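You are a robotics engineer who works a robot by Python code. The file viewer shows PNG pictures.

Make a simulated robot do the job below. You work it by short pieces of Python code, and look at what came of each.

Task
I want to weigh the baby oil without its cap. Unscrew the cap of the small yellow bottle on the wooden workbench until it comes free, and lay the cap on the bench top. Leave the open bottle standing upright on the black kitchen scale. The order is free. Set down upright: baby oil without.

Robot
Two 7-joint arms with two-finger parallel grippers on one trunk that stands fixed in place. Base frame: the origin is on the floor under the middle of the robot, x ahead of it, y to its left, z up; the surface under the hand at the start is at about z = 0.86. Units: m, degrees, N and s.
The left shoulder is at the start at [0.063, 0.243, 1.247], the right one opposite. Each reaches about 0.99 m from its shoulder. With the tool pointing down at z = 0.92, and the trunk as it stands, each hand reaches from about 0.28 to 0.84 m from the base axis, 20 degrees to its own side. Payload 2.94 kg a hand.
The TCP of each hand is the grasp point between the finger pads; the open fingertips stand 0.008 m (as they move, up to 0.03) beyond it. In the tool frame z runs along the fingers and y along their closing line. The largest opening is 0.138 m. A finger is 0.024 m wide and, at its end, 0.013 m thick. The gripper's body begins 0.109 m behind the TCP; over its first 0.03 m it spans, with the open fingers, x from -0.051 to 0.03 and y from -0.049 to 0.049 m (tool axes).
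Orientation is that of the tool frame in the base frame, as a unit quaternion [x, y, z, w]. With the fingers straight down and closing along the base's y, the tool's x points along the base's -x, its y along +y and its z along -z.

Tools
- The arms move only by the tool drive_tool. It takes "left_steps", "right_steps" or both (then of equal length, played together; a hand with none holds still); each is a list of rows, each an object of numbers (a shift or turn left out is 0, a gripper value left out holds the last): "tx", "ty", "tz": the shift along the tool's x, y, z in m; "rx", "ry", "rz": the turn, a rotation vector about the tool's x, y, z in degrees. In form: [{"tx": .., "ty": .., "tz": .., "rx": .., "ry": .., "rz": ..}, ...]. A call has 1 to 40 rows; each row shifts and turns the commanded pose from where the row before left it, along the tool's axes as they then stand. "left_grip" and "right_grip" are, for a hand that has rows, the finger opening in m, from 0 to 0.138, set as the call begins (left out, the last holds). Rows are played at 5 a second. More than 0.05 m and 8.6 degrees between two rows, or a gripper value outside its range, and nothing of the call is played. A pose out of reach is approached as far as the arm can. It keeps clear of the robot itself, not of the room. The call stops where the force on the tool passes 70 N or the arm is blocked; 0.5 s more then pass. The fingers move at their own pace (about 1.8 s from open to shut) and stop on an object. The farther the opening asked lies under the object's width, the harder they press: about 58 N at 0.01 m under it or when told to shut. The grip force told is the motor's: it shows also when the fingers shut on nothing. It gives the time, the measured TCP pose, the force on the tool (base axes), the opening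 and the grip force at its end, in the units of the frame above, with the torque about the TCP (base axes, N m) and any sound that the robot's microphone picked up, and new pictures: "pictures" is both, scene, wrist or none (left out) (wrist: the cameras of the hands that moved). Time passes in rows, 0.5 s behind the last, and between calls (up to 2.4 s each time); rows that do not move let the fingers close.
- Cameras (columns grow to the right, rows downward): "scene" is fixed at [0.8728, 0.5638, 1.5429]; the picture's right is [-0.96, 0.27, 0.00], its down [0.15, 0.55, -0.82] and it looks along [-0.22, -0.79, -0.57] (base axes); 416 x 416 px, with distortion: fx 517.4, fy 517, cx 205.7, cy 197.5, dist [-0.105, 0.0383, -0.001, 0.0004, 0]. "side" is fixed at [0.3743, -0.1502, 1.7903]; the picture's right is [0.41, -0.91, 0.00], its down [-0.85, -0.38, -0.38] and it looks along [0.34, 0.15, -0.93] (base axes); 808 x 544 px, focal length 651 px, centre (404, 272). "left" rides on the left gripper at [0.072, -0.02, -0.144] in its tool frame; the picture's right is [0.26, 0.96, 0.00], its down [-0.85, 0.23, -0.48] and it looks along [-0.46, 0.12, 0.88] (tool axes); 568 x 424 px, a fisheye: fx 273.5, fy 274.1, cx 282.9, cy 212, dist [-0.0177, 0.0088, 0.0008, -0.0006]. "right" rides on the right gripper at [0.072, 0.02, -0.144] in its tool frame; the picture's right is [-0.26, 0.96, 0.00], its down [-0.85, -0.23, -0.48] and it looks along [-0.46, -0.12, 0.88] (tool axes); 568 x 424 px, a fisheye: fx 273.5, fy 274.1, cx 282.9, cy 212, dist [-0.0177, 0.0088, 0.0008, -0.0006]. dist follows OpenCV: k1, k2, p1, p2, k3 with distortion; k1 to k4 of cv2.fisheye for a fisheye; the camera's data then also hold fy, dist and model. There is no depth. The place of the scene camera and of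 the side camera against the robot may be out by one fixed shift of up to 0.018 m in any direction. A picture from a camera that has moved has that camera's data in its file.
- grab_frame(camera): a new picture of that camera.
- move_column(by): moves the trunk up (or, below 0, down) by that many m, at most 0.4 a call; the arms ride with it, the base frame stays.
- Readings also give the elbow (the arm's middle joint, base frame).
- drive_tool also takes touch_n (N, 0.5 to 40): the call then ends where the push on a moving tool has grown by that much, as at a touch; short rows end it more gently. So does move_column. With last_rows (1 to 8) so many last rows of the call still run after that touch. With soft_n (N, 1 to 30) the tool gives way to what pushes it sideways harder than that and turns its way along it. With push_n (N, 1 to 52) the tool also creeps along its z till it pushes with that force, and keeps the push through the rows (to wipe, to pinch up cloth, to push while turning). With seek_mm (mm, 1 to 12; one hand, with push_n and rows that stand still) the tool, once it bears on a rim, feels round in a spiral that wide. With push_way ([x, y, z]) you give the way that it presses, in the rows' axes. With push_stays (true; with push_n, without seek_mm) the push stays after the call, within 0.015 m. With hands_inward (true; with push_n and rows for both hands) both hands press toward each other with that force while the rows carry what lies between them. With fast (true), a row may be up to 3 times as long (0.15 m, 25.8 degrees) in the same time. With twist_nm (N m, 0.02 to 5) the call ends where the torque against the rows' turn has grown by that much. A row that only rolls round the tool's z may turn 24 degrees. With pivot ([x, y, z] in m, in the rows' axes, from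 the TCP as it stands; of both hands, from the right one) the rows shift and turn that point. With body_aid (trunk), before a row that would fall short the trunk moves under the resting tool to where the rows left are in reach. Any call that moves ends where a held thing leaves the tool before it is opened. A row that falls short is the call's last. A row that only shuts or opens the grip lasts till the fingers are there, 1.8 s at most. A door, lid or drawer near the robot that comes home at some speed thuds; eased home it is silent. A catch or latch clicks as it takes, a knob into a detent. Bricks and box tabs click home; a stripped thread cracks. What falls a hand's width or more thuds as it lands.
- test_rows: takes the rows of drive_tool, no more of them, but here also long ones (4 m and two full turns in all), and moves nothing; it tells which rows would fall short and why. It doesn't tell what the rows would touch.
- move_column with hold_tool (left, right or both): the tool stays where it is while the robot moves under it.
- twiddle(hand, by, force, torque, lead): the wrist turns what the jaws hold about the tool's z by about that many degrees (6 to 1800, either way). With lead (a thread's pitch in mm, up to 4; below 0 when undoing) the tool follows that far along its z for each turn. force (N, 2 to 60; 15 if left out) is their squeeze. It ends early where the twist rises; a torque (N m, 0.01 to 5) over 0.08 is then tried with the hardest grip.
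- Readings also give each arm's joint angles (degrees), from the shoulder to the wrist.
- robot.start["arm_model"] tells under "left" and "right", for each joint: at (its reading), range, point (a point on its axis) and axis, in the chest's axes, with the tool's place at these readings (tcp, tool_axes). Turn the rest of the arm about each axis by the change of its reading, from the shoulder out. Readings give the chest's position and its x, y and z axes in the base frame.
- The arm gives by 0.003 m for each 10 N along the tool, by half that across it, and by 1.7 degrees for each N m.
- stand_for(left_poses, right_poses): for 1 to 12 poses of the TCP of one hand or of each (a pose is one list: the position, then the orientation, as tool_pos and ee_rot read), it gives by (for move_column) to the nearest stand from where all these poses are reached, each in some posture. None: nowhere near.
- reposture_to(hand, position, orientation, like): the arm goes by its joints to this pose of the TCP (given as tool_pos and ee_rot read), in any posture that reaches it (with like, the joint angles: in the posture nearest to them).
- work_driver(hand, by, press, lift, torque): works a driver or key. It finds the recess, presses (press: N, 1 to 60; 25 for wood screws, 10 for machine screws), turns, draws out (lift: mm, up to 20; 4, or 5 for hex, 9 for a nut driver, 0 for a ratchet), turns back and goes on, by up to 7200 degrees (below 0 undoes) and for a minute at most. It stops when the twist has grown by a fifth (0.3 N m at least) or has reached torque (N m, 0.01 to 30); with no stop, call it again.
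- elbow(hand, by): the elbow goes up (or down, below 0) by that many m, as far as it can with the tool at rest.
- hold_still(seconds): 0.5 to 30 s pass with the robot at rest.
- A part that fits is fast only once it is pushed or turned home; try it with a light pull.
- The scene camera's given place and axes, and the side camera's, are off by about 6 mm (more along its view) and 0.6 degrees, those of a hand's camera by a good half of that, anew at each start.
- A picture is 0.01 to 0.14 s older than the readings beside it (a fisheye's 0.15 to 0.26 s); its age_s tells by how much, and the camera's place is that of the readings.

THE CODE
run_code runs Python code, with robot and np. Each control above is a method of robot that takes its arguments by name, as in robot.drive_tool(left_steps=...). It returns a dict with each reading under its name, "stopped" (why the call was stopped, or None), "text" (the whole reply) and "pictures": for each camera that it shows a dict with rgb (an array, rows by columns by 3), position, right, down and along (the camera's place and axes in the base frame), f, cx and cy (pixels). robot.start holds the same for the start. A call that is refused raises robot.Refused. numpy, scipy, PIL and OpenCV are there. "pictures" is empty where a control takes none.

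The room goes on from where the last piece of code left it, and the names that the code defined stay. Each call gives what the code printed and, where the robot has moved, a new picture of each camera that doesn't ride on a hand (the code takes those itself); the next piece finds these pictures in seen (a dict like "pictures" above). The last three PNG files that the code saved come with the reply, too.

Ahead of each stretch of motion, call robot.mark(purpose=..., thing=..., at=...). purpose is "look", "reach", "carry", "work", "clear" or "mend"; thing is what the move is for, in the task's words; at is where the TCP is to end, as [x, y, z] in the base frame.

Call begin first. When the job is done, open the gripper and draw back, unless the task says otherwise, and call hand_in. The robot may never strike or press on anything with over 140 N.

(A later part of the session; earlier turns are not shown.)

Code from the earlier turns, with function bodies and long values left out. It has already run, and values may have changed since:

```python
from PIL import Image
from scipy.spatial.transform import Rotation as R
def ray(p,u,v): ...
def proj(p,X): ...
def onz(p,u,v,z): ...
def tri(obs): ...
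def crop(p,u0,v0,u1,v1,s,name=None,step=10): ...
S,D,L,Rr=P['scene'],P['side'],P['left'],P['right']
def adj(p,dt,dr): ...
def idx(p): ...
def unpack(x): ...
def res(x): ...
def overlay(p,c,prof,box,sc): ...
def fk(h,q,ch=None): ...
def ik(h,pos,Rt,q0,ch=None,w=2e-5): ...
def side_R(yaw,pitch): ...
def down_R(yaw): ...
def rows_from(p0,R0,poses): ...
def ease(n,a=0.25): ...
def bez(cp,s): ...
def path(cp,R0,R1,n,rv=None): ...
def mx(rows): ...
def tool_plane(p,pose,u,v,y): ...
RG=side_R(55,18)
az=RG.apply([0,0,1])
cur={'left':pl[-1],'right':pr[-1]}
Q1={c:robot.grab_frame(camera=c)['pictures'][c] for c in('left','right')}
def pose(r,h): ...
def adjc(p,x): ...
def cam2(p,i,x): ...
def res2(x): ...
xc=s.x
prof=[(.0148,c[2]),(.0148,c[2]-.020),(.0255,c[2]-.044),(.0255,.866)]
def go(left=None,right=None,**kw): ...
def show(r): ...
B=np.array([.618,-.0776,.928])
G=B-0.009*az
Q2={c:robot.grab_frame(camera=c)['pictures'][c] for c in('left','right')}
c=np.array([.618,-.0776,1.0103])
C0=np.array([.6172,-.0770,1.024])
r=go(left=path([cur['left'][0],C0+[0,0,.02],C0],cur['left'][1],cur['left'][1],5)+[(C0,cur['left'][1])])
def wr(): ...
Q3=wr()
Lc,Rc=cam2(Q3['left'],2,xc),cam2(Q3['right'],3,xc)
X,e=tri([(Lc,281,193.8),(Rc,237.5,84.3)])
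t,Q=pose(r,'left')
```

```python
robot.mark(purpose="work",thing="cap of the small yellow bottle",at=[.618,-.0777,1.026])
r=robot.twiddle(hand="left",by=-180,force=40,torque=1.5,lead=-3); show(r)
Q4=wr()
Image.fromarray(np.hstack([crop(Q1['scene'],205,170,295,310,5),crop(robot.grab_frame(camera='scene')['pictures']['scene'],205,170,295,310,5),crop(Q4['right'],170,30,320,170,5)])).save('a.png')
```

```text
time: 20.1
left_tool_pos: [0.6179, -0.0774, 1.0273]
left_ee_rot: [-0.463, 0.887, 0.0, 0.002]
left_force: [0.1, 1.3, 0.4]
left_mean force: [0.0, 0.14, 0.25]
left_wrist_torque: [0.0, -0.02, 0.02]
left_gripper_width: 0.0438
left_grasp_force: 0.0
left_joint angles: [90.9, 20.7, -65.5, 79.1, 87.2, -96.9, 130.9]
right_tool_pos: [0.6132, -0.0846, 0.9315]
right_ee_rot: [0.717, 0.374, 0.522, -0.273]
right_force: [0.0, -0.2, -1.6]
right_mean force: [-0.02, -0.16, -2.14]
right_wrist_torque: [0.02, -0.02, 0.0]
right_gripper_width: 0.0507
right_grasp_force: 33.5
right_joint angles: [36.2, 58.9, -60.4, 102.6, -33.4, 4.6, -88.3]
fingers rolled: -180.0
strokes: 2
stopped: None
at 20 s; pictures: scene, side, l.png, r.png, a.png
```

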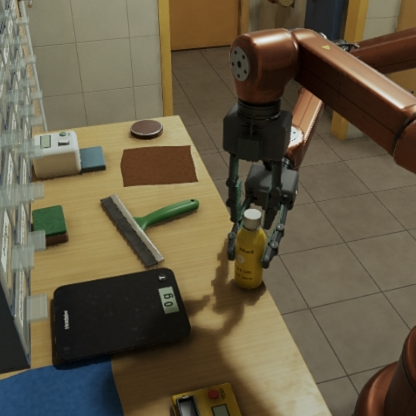

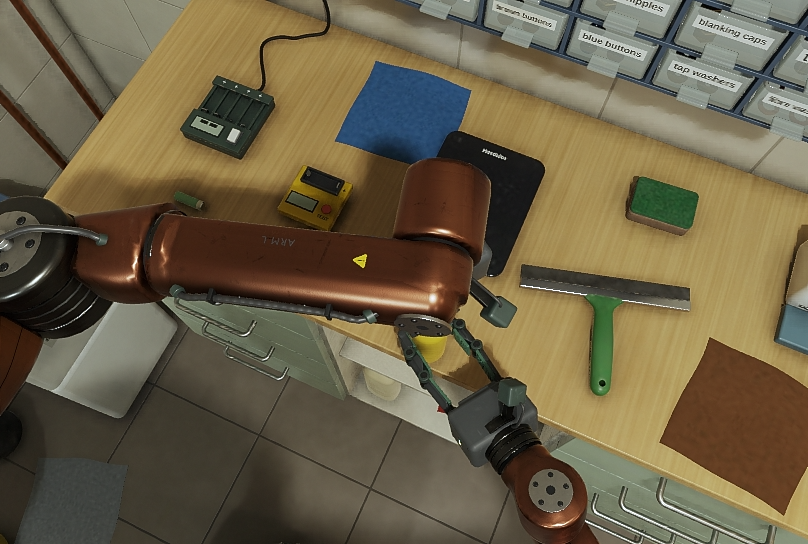

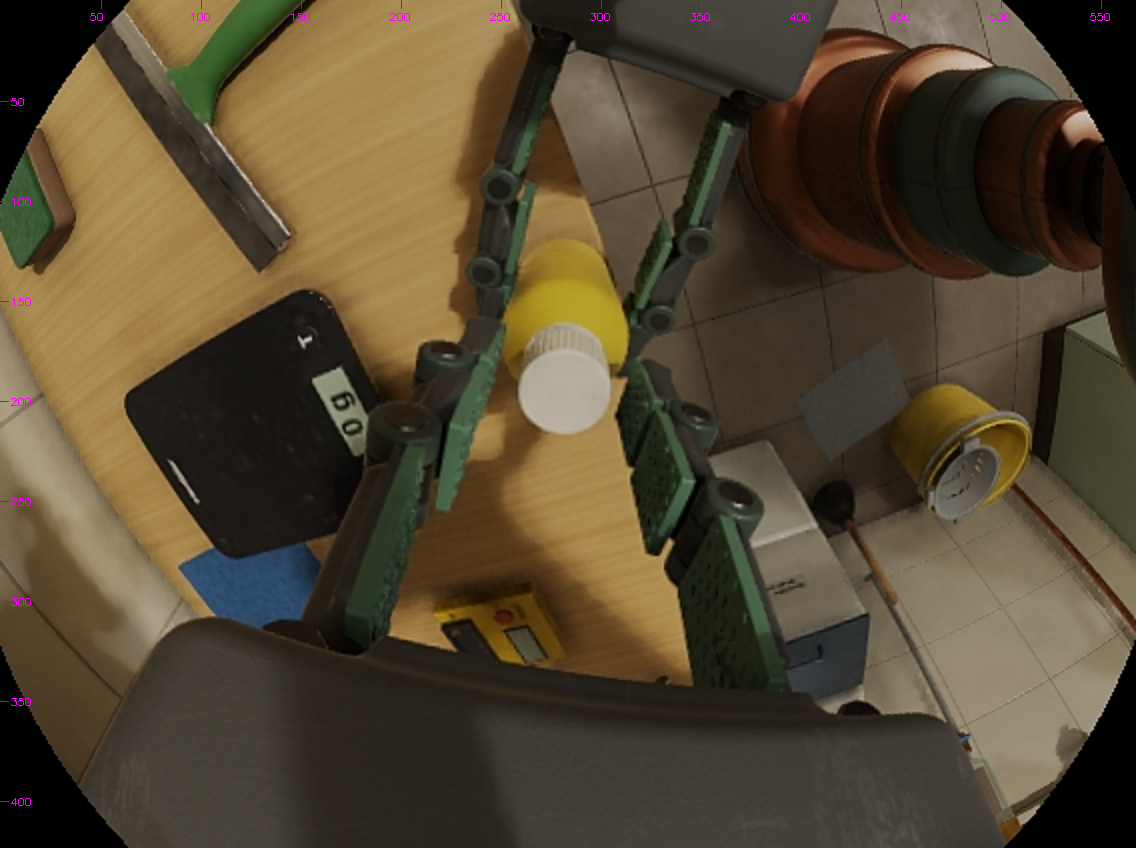

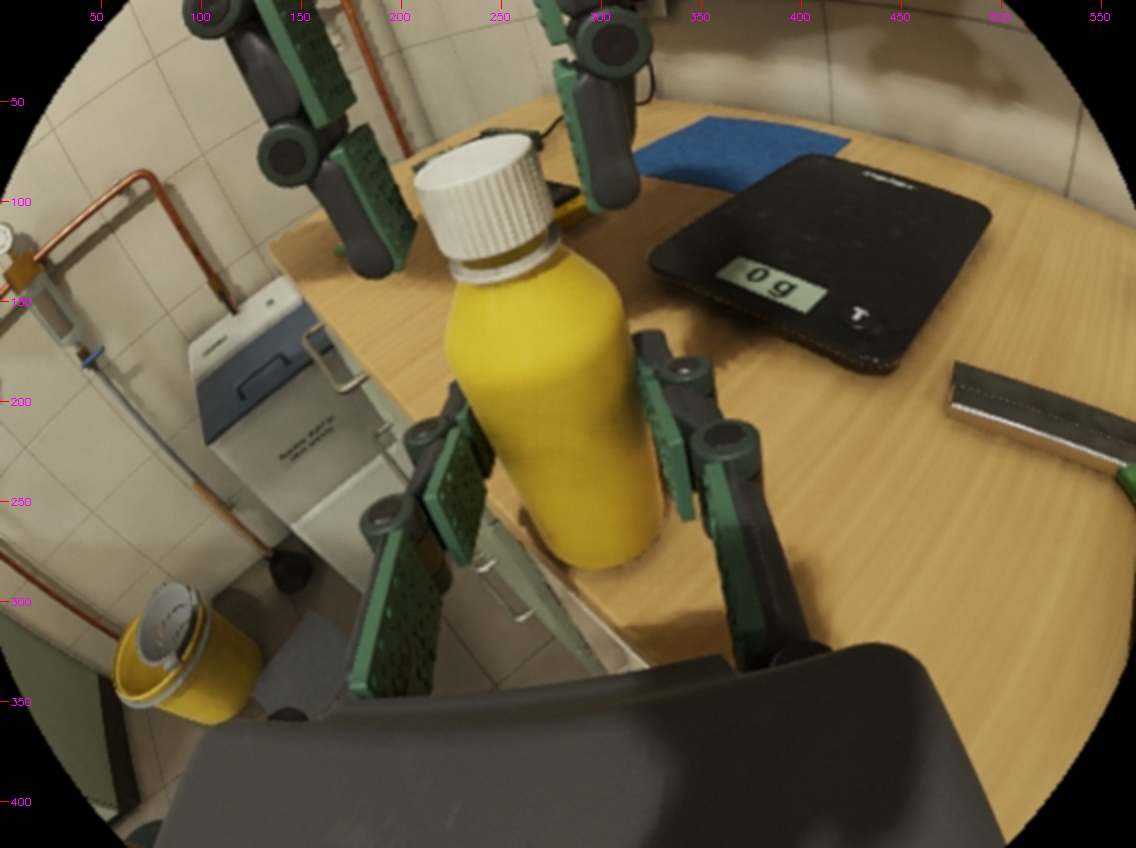

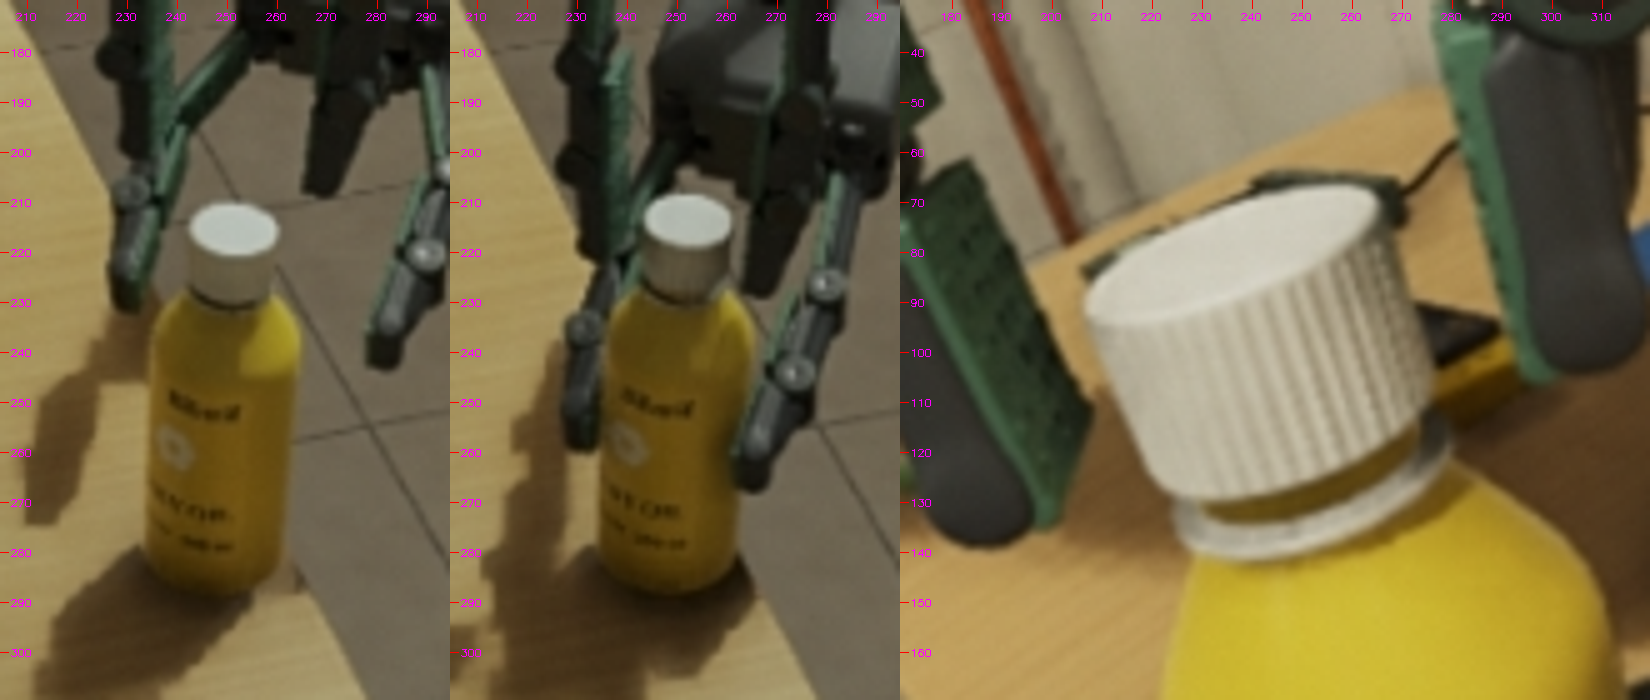

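```python
robot.mark(purpose="work",thing="cap of the small yellow bottle",at=[.618,-.0777,1.034])
r=robot.twiddle(hand="left",by=-900,force=20,torque=1.0,lead=-3.5); show(r)
Q5=wr()
Image.fromarray(np.hstack([crop(robot.grab_frame(camera='scene')['pictures']['scene'],205,170,295,310,5),crop(Q5['right'],170,20,320,160,5)])).save('a.png')
```

```text
time: 32.1
left_tool_pos: [0.6175, -0.0782, 1.0339]
left_ee_rot: [-0.608, 0.794, 0.002, 0.002]
left_force: [0.2, 0.9, -0.2]
left_wrist_torque: [0.01, 0.0, -0.02]
left_gripper_width: 0.03
left_grasp_force: 57.6
left_joint angles: [87.5, 18.3, -58.8, 78.4, 81.9, -102.7, 149.9]
right_tool_pos: [0.6134, -0.0848, 0.9315]
right_ee_rot: [0.717, 0.373, 0.523, -0.272]
right_force: [0.3, 0.4, -1.8]
right_wrist_torque: [-0.01, -0.03, 0.03]
right_gripper_width: 0.0507
right_grasp_force: 33.4
right_joint angles: [36.1, 58.9, -60.3, 102.6, -33.4, 4.7, -88.4]
fingers rolled: -200.0
strokes: 2
stopped: it has come off its thread and is still held
stopped: it has come off its thread and is still held
at 32 s; pictures: scene, side, l.png, r.png, a.png
```

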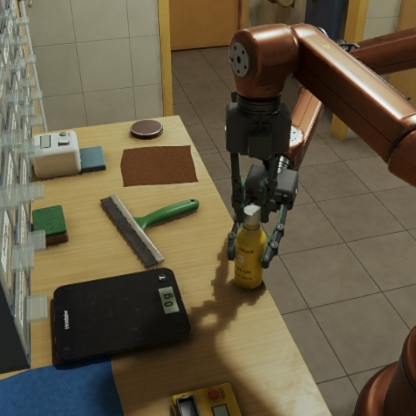

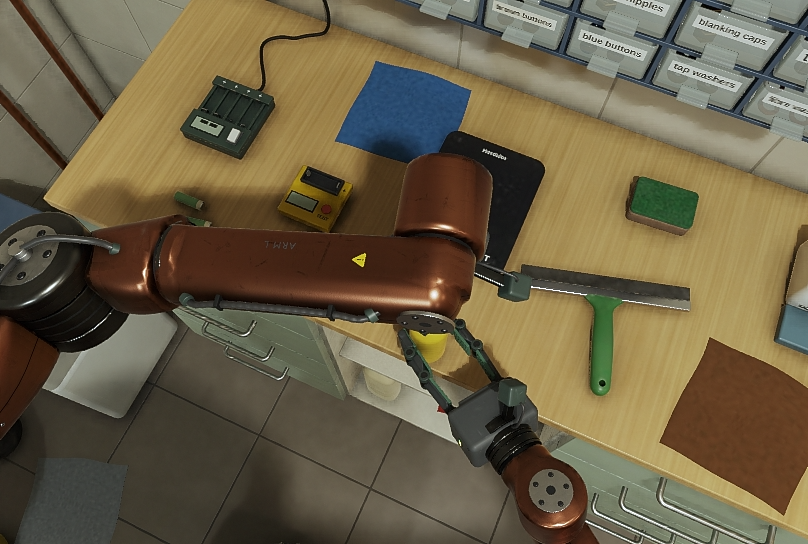

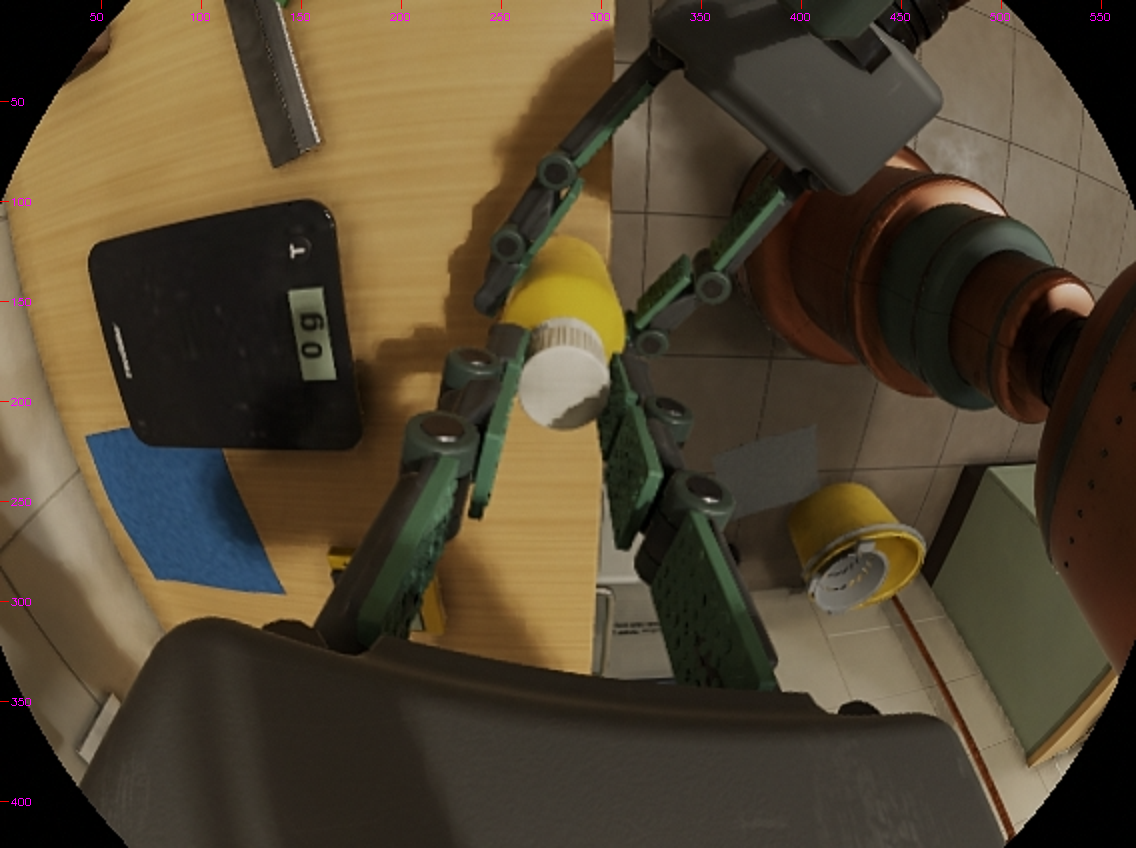

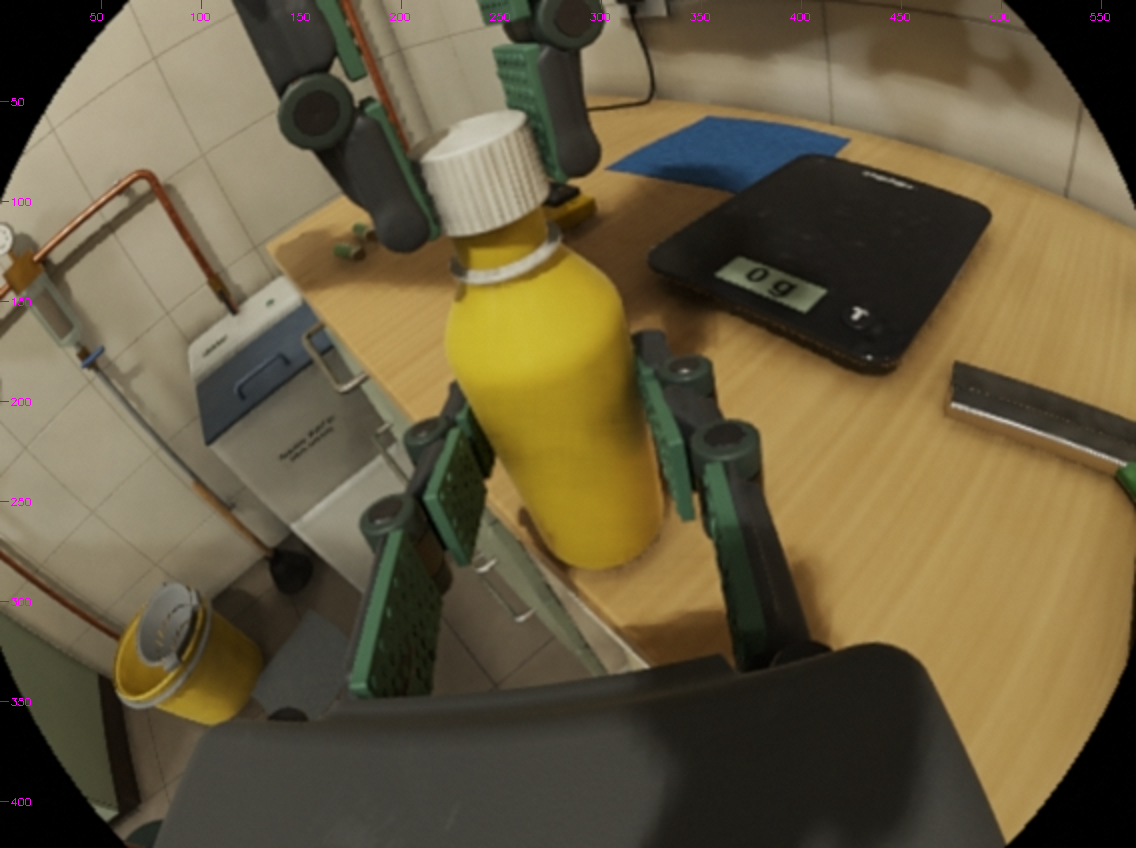

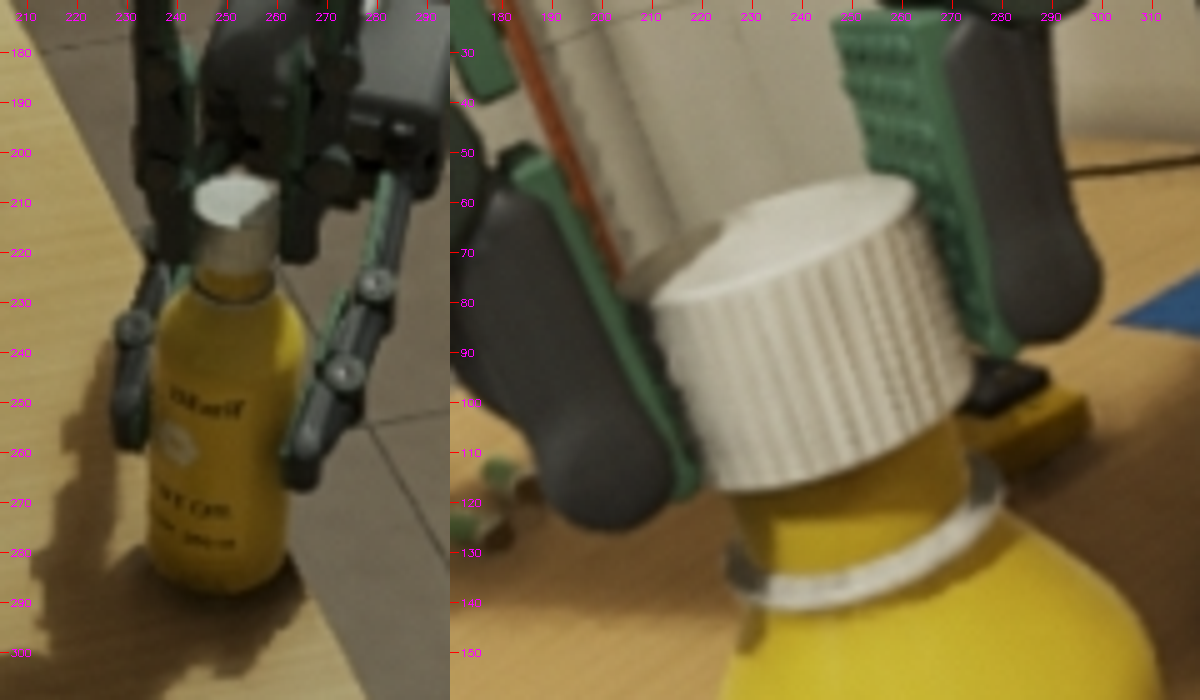

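```python
cur['left']=pose(r,'left'); p0,R0=cur['left']; r5=r
def poly(pts,R0,R1,n,s0=0.,s1=1.,a=.3):
    pts=np.array(pts);d=np.r_[0,np.cumsum(np.linalg.norm(np.diff(pts,axis=0),axis=1))];d/=d[-1]
    rv=(R1*R0.inv()).as_rotvec();out=[]
    for s in ease(n,a):
        k=np.clip((s-s0)/(s1-s0),0,1)
        out.append((np.array([np.interp(s,d,pts[:,i]) for i in range(3)]),R.from_rotvec(rv*k)*R0))
    return out
CP=np.array([.665,.06,.894]); RL=down_R(10)
pts_=[p0]+[bez([p0+[0,0,.02],p0+[0,0,.06],[CP[0],CP[1],1.10],[CP[0],CP[1],1.04],CP+[0,0,.01]],s) for s in np.linspace(0,1,60)]
pl=poly(pts_,R0,RL,18,.08,.9)
rows=rows_from(p0,R0,pl);print(mx(rows));print(np.round([p for p,_ in pl],3).tolist())
t=robot.test_rows(left_steps=rows)['text'];print(t)
assert t.startswith('every')
robot.mark(purpose="carry",thing="cap of the small yellow bottle",at=[float(v) for v in CP])
r=go(left=pl);print(r['left_tool_pos'],r['left_force'],r['left_gripper_width'],r['stopped'])
if r['stopped'] is None:
    r=go(left=[(CP+[0,0,.01-.002*i],RL) for i in range(1,9)],touch_n=2.5)
show(r)
Q6=wr()
```

```text
(np.float64(0.0247), np.float64(6.27))
[[0.618, -0.078, 1.036], [0.618, -0.078, 1.043], [0.618, -0.078, 1.055], [0.62, -0.071, 1.068], [0.626, -0.053, 1.077], [0.634, -0.03, 1.08], [0.642, -0.007, 1.078], [0.65, 0.015, 1.069], [0.656, 0.033, 1.054], [0.66, 0.046, 1.034], [0.663, 0.053, 1.01], [0.664, 0.057, 0.986], [0.665, 0.059, 0.961], [0.665, 0.06, 0.941], [0.665, 0.06, 0.925], [0.665, 0.06, 0.913], [0.665, 0.06, 0.906], [0.665, 0.06, 0.904]]
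every row is in reach
[0.6656, 0.0612, 0.9033] [0.6, -0.9, 0.4] 0.03 None
time: 38.3
left_tool_pos: [0.665, 0.0615, 0.8912]
left_ee_rot: [-0.087, 0.996, 0.0, -0.002]
left_force: [0.7, -0.6, 1.5]
left_wrist_torque: [0.0, 0.0, 0.02]
left_gripper_width: 0.03
left_grasp_force: 57.7
left_joint angles: [76.1, 31.0, -68.6, 80.2, 78.6, -88.2, 72.8]
right_tool_pos: [0.6131, -0.0846, 0.9315]
right_ee_rot: [0.717, 0.373, 0.522, -0.273]
right_force: [0.2, 0.2, -1.5]
right_wrist_torque: [-0.06, 0.01, 0.0]
right_gripper_width: 0.0507
right_grasp_force: 33.4
right_joint angles: [36.2, 59.0, -60.4, 102.7, -33.4, 4.6, -88.3]
left joints allow a turn about the tool's z of: [240.0, -100.0]
stopped in row 8 (left hand): the force on the tool changed by as much as was asked; the commanded pose now lies on the row's line, as far along as the tool got
stopped: stopped in row 8 (left hand): the force on the tool changed by as much as was asked; the commanded pose now lies on the row's line, as far along as the tool got
at 38 s; pictures: scene, side, l.png, r.png
```

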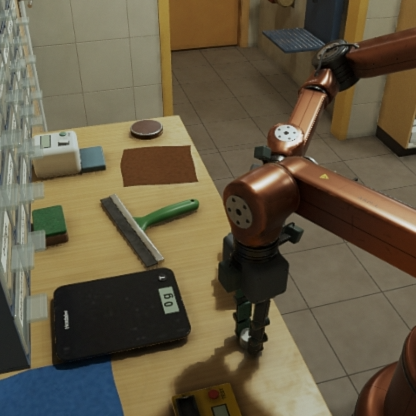

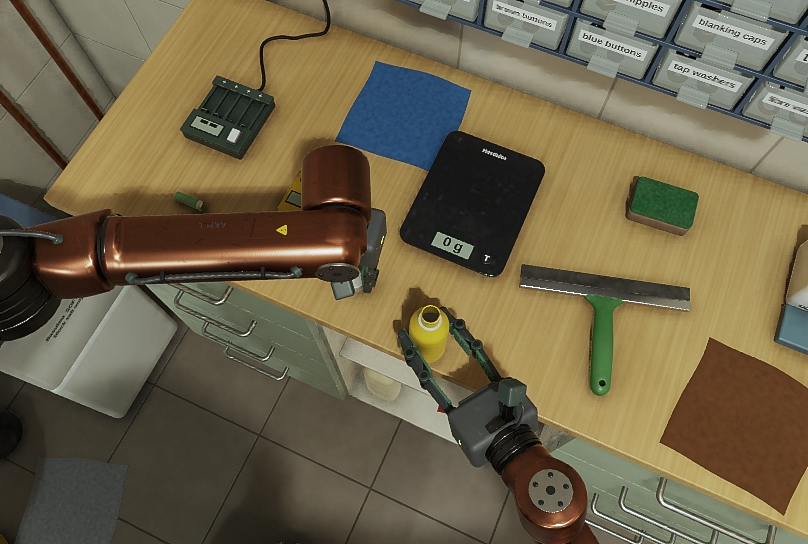

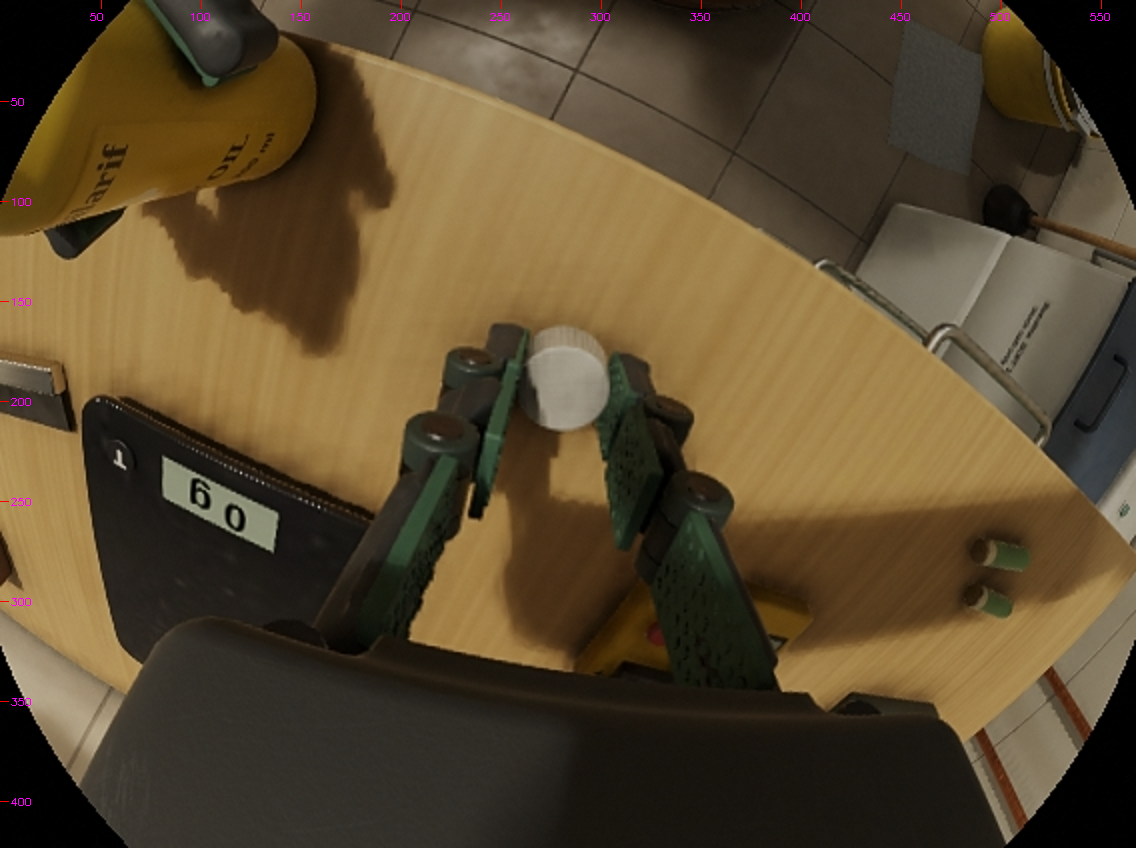

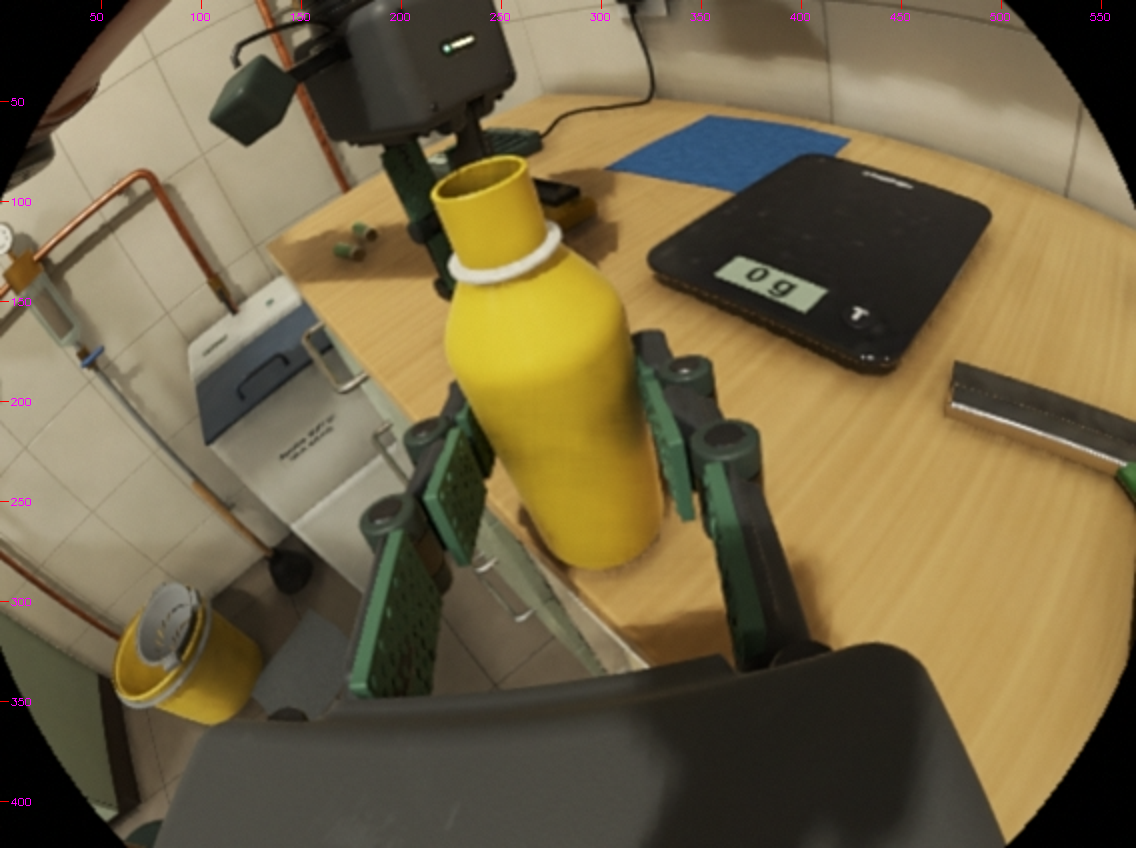

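```python
cur['left']=(np.array([CP[0],CP[1],.8912]),RL);p0=cur['left'][0];E=np.array([.61,.20,1.09])
robot.mark(purpose="clear",thing="cap of the small yellow bottle",at=[float(v) for v in E])
r=go(left=[cur['left']],left_grip=0.055);print(r['left_gripper_width'],r['stopped'])
pl=poly([p0]+[bez([p0+[0,0,.03],p0+[0,0,.12],E],s) for s in np.linspace(0,1,30)],RL,RL,10)
r=go(left=pl);show(r)
Dc=cam2(D,1,xc);Ra=cam2(Q6['right'],3,xc);La=cam2(Q6['left'],2,xc);Lb=cam2(Q5['left'],2,xc)
h=lambda u,v:(u/2-.25,v/2-.25)
for a,b,c_,d in[((437,231),(738,258),(279,512),(336,379)),((473.5,245.6),(829,291),(162,457),(322,288)),((468,259),(808,312),(163,497),(288,290)),((430.5,244.2),(715,275),(275,552),(302,379))]:
    print(tri([(Dc,*a),(Ra,*h(*b)),(La,*h(*c_)),(Lb,*h(*d))])[0].round(4))
cn=np.array([onz(Dc,u,v,.88) for u,v in [(450,127),(549,161),(498,281),(395,237)]]);print(cn.round(3),cn.mean(0))
```

```text
0.0547 None
time: 41.5
left_tool_pos: [0.6103, 0.1994, 1.0903]
left_ee_rot: [-0.087, 0.996, -0.001, -0.002]
left_force: [-0.5, 0.4, -0.3]
left_wrist_torque: [0.02, 0.03, -0.02]
left_gripper_width: 0.0547
left_grasp_force: 0.1
left_joint angles: [84.2, 57.4, -59.5, 101.6, 96.9, -100.3, 72.9]
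right_tool_pos: [0.6132, -0.0844, 0.9313]
right_ee_rot: [0.717, 0.372, 0.522, -0.272]
right_force: [-0.6, -1.1, -1.6]
right_wrist_torque: [-0.04, 0.0, 0.02]
right_gripper_width: 0.0507
right_grasp_force: 32.8
right_joint angles: [36.0, 58.8, -60.3, 102.5, -33.4, 4.7, -88.5]
left joints allow a turn about the tool's z of: [240.0, -100.0]
stopped: None
[ 0.7747 -0.0214  0.8766]
[ 0.7729 -0.0827  0.8796]
[ 0.7742 -0.0797  0.8782]
[ 0.7725 -0.0194  0.8801]
[[ 0.967  0.033  0.88 ]
 [ 0.972 -0.136  0.88 ]
 [ 0.746 -0.136  0.88 ]
 [ 0.75   0.034  0.88 ]] [ 0.85876351 -0.05109354  0.88      ]
at 41 s; pictures: scene, side
```

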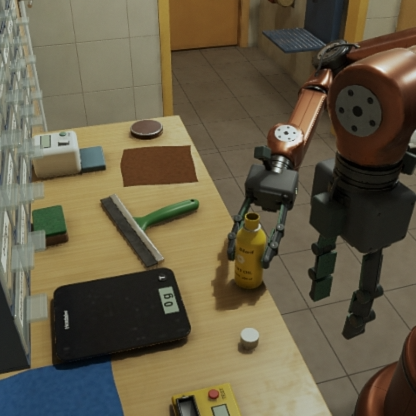

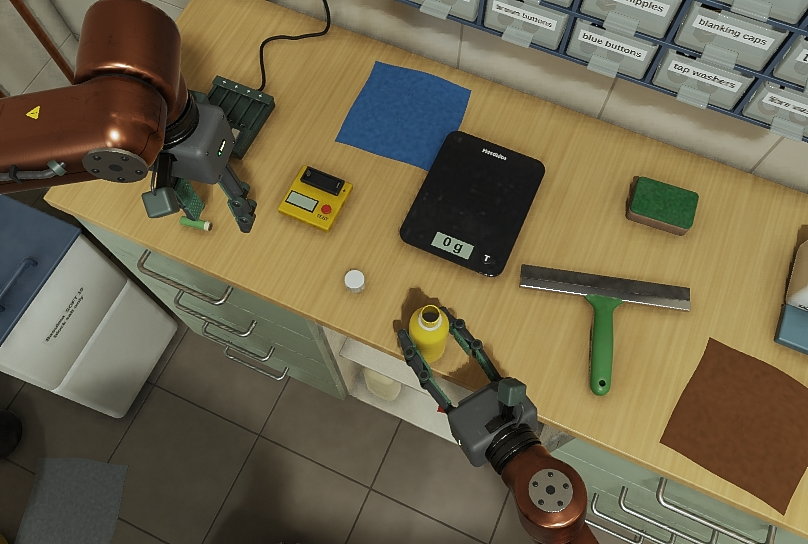

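```python
p0,R0=cur['right'];RS=side_R(35,18)
GS=np.array([.862,-.051,.9465])-0.009*RS.apply([0,0,1]);print(GS)
pr=poly([bez([p0,p0+[0,0,.08],GS+[0,0,.07],GS+[0,0,.009]],s) for s in np.linspace(0,1,80)],R0,RS,20,.05,.9,a=.35)
dn=[(GS+[0,0,.009-.0015*i],RS) for i in range(1,12)]
rows=rows_from(p0,R0,pr+dn);print(mx(rows));print(np.round([p for p,_ in pr],3).tolist())
t=robot.test_rows(right_steps=rows)['text'];print(t)
assert t.startswith('every')
robot.mark(purpose="carry",thing="open bottle of baby oil",at=[float(v) for v in GS])
r=go(right=pr);print(r['right_tool_pos'],r['right_force'],r['right_gripper_width'],r['stopped'])
if r['stopped'] is None: r=go(right=dn,touch_n=2.5)
show(r)
Q7=wr()
```

```text
[ 0.85498846 -0.05590953  0.94928115]
(np.float64(0.0222), np.float64(1.81))
[[0.613, -0.085, 0.932], [0.614, -0.085, 0.937], [0.616, -0.084, 0.945], [0.621, -0.084, 0.954], [0.631, -0.083, 0.965], [0.645, -0.081, 0.974], [0.664, -0.079, 0.983], [0.685, -0.076, 0.99], [0.706, -0.074, 0.994], [0.728, -0.071, 0.997], [0.75, -0.068, 0.998], [0.772, -0.066, 0.998], [0.794, -0.063, 0.996], [0.814, -0.061, 0.992], [0.83, -0.059, 0.986], [0.843, -0.057, 0.979], [0.851, -0.056, 0.972], [0.854, -0.056, 0.965], [0.855, -0.056, 0.96], [0.855, -0.056, 0.958]]
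every row is in reach
[0.8534, -0.0564, 0.9597] [0.4, 0.1, -2.1] 0.0507 None
time: 48.5
left_tool_pos: [0.6104, 0.2014, 1.0909]
left_ee_rot: [-0.087, 0.996, 0.0, -0.003]
left_force: [0.0, 0.0, -1.3]
left_wrist_torque: [-0.01, -0.02, 0.03]
left_gripper_width: 0.0547
left_grasp_force: 0.1
left_joint angles: [84.3, 57.3, -59.5, 101.4, 96.9, -100.5, 72.8]
right_tool_pos: [0.8546, -0.0554, 0.9476]
right_ee_rot: [0.771, 0.243, 0.56, -0.177]
right_force: [-0.3, -0.3, -1.0]
right_wrist_torque: [-0.04, -0.02, 0.01]
right_gripper_width: 0.0507
right_grasp_force: 33.5
right_joint angles: [59.5, 37.0, -69.5, 63.4, -26.5, -2.5, -80.5]
right joints allow a turn about the tool's z of: [360.0, -130.0]
stopped in row 11 (right hand): the force on the tool changed by as much as was asked; the commanded pose now lies on the row's line, as far along as the tool got
stopped: stopped in row 11 (right hand): the force on the tool changed by as much as was asked; the commanded pose now lies on the row's line, as far along as the tool got
at 48 s; pictures: scene, side, l.png, r.png
```

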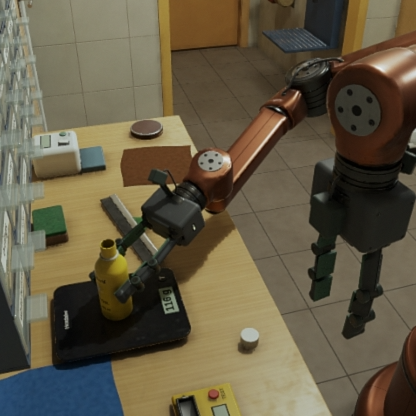

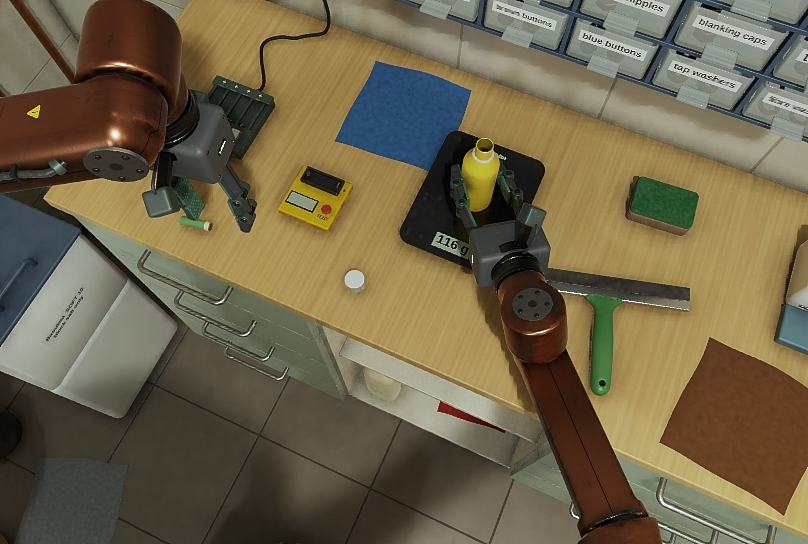

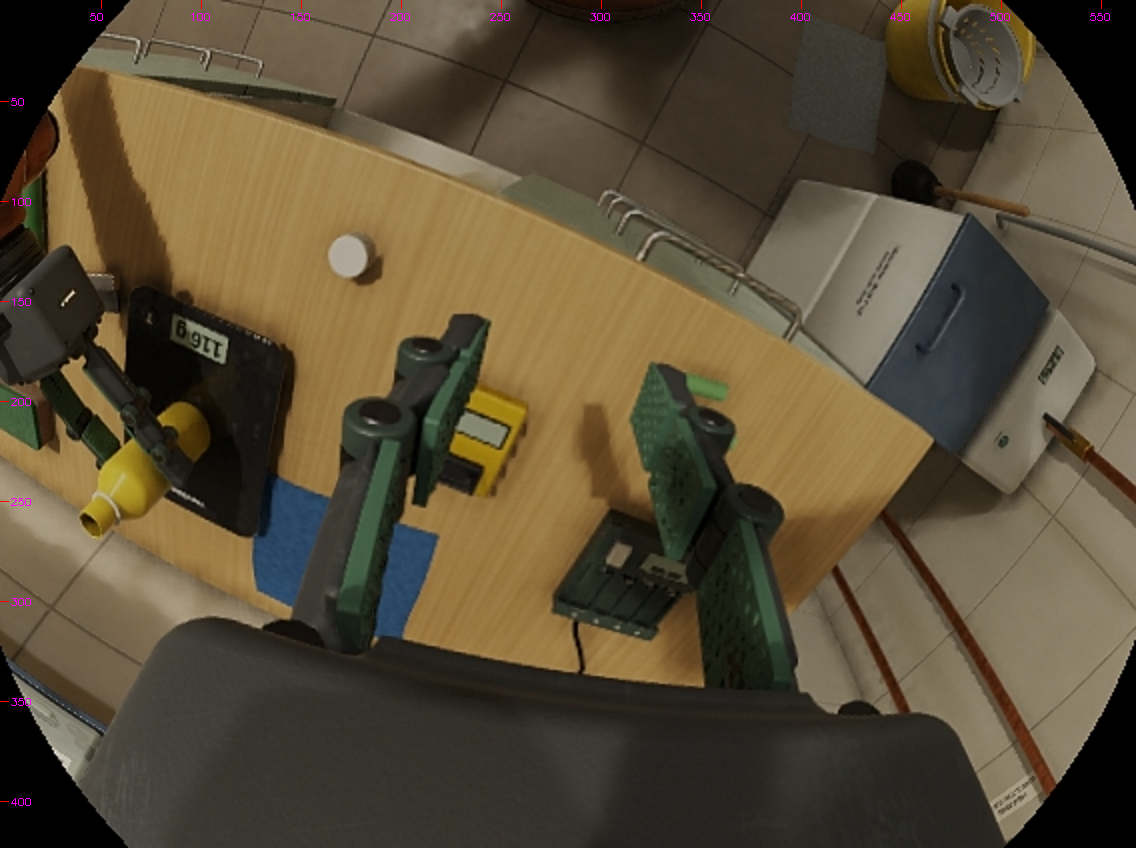

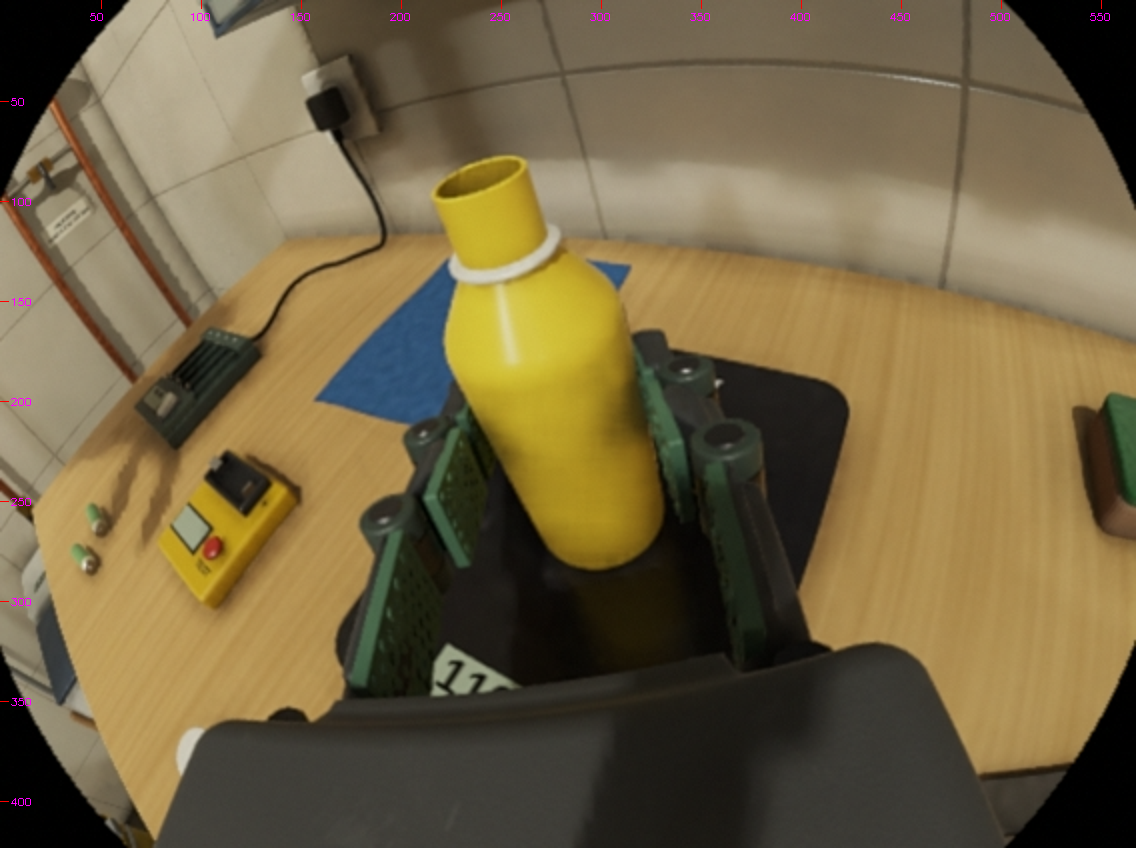

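```python
p0=cur['right'][0];cur['right']=(p0,RS);a2=RS.apply([0,0,1]);E=p0-0.19*a2+[0,-.02,.04]
pr=poly([p0]+[bez([p0-.07*a2,p0-.13*a2,E],s) for s in np.linspace(0,1,30)],RS,RS,11)
t=robot.test_rows(right_steps=rows_from(p0,RS,pr))['text'];print(t);assert t.startswith('every')
robot.mark(purpose="clear",thing="open bottle of baby oil",at=[float(v) for v in E])
r=go(right=[cur['right']],right_grip=0.09);print(r['right_gripper_width'],r['stopped'])
if r['right_gripper_width']>.08: r=go(right=pr)
show(r)
Q8=wr()
```

```text
every row is in reach
0.09 None
time: 52.0
left_tool_pos: [0.6102, 0.2012, 1.0911]
left_ee_rot: [-0.087, 0.996, 0.0, -0.003]
left_force: [-0.4, 0.5, 0.0]
left_wrist_torque: [0.01, 0.01, 0.03]
left_gripper_width: 0.0547
left_grasp_force: 0.1
left_joint angles: [84.3, 57.3, -59.5, 101.3, 96.9, -100.5, 72.8]
right_tool_pos: [0.7066, -0.1789, 1.0458]
right_ee_rot: [0.771, 0.243, 0.561, -0.177]
right_force: [-0.1, 0.4, -0.2]
right_wrist_torque: [0.0, -0.02, -0.02]
right_gripper_width: 0.09
right_grasp_force: 0.1
right_joint angles: [56.9, 72.6, -73.9, 105.6, -25.2, -11.6, -72.1]
right joints allow a turn about the tool's z of: [360.0, -180.0]
stopped: None
at 52 s; pictures: scene, side, l.png, r.png
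```

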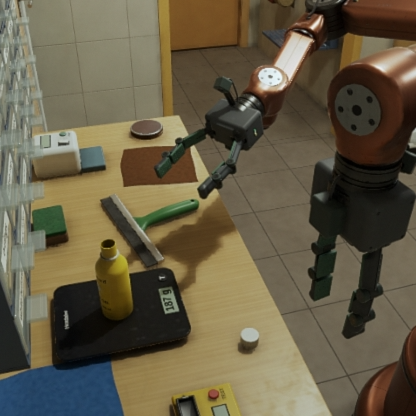

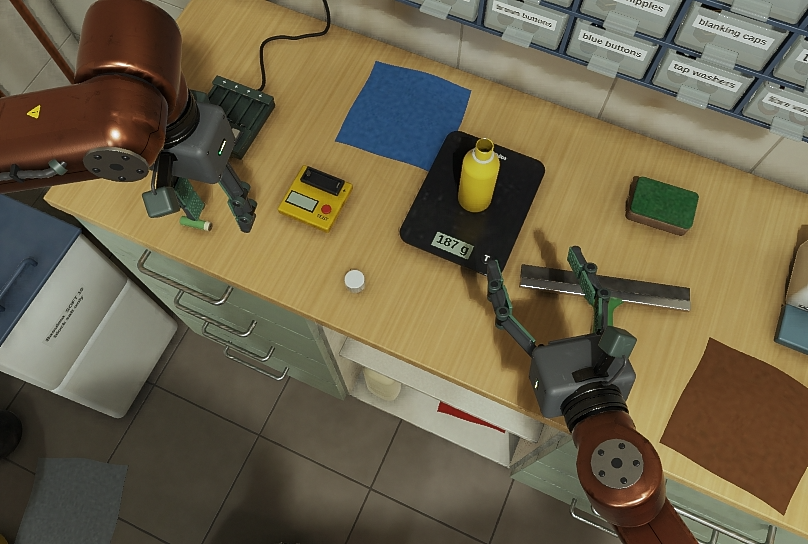

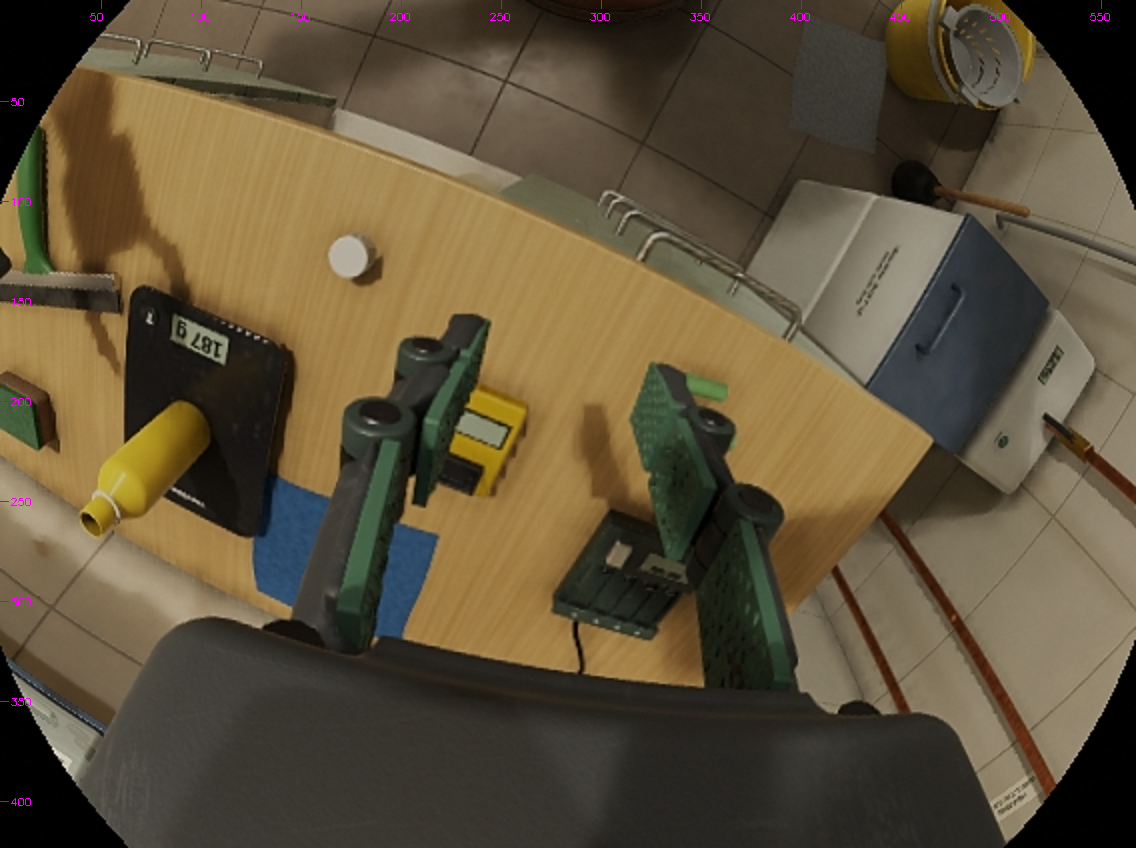

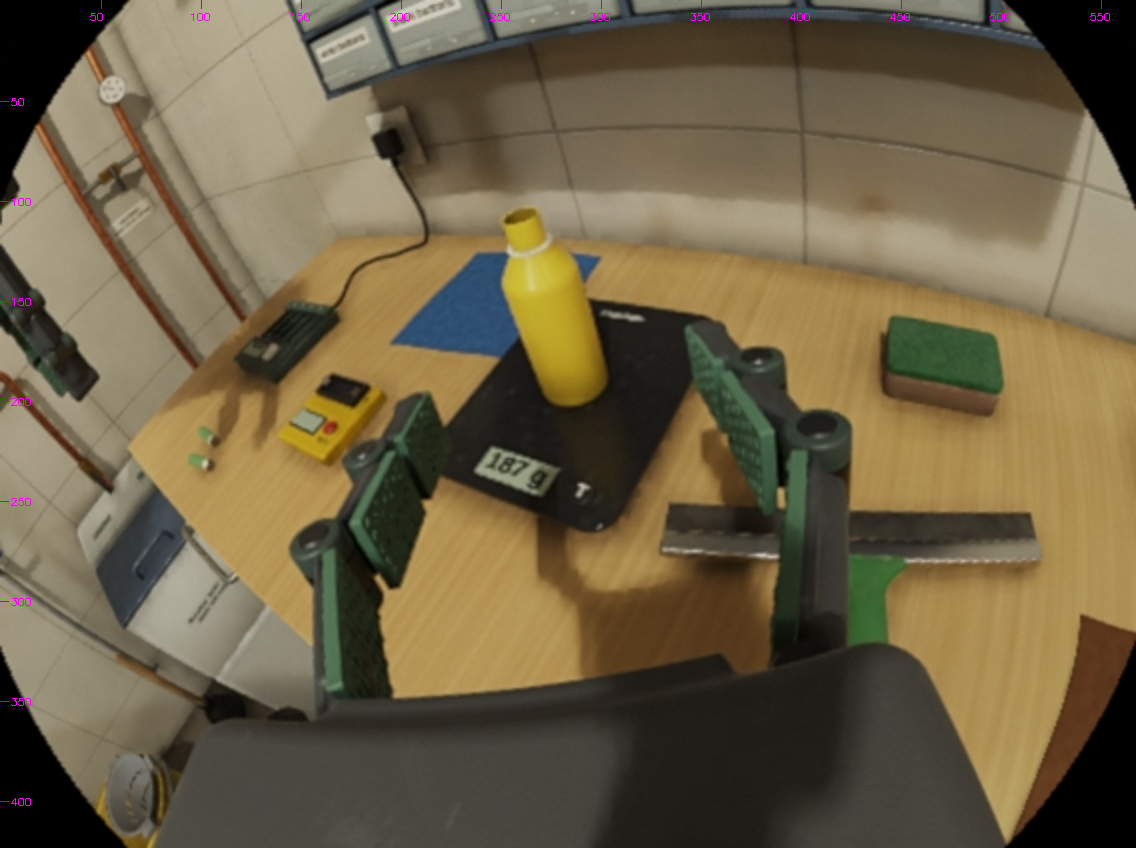

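Request:
hand_in()

```text
Handed in.
```

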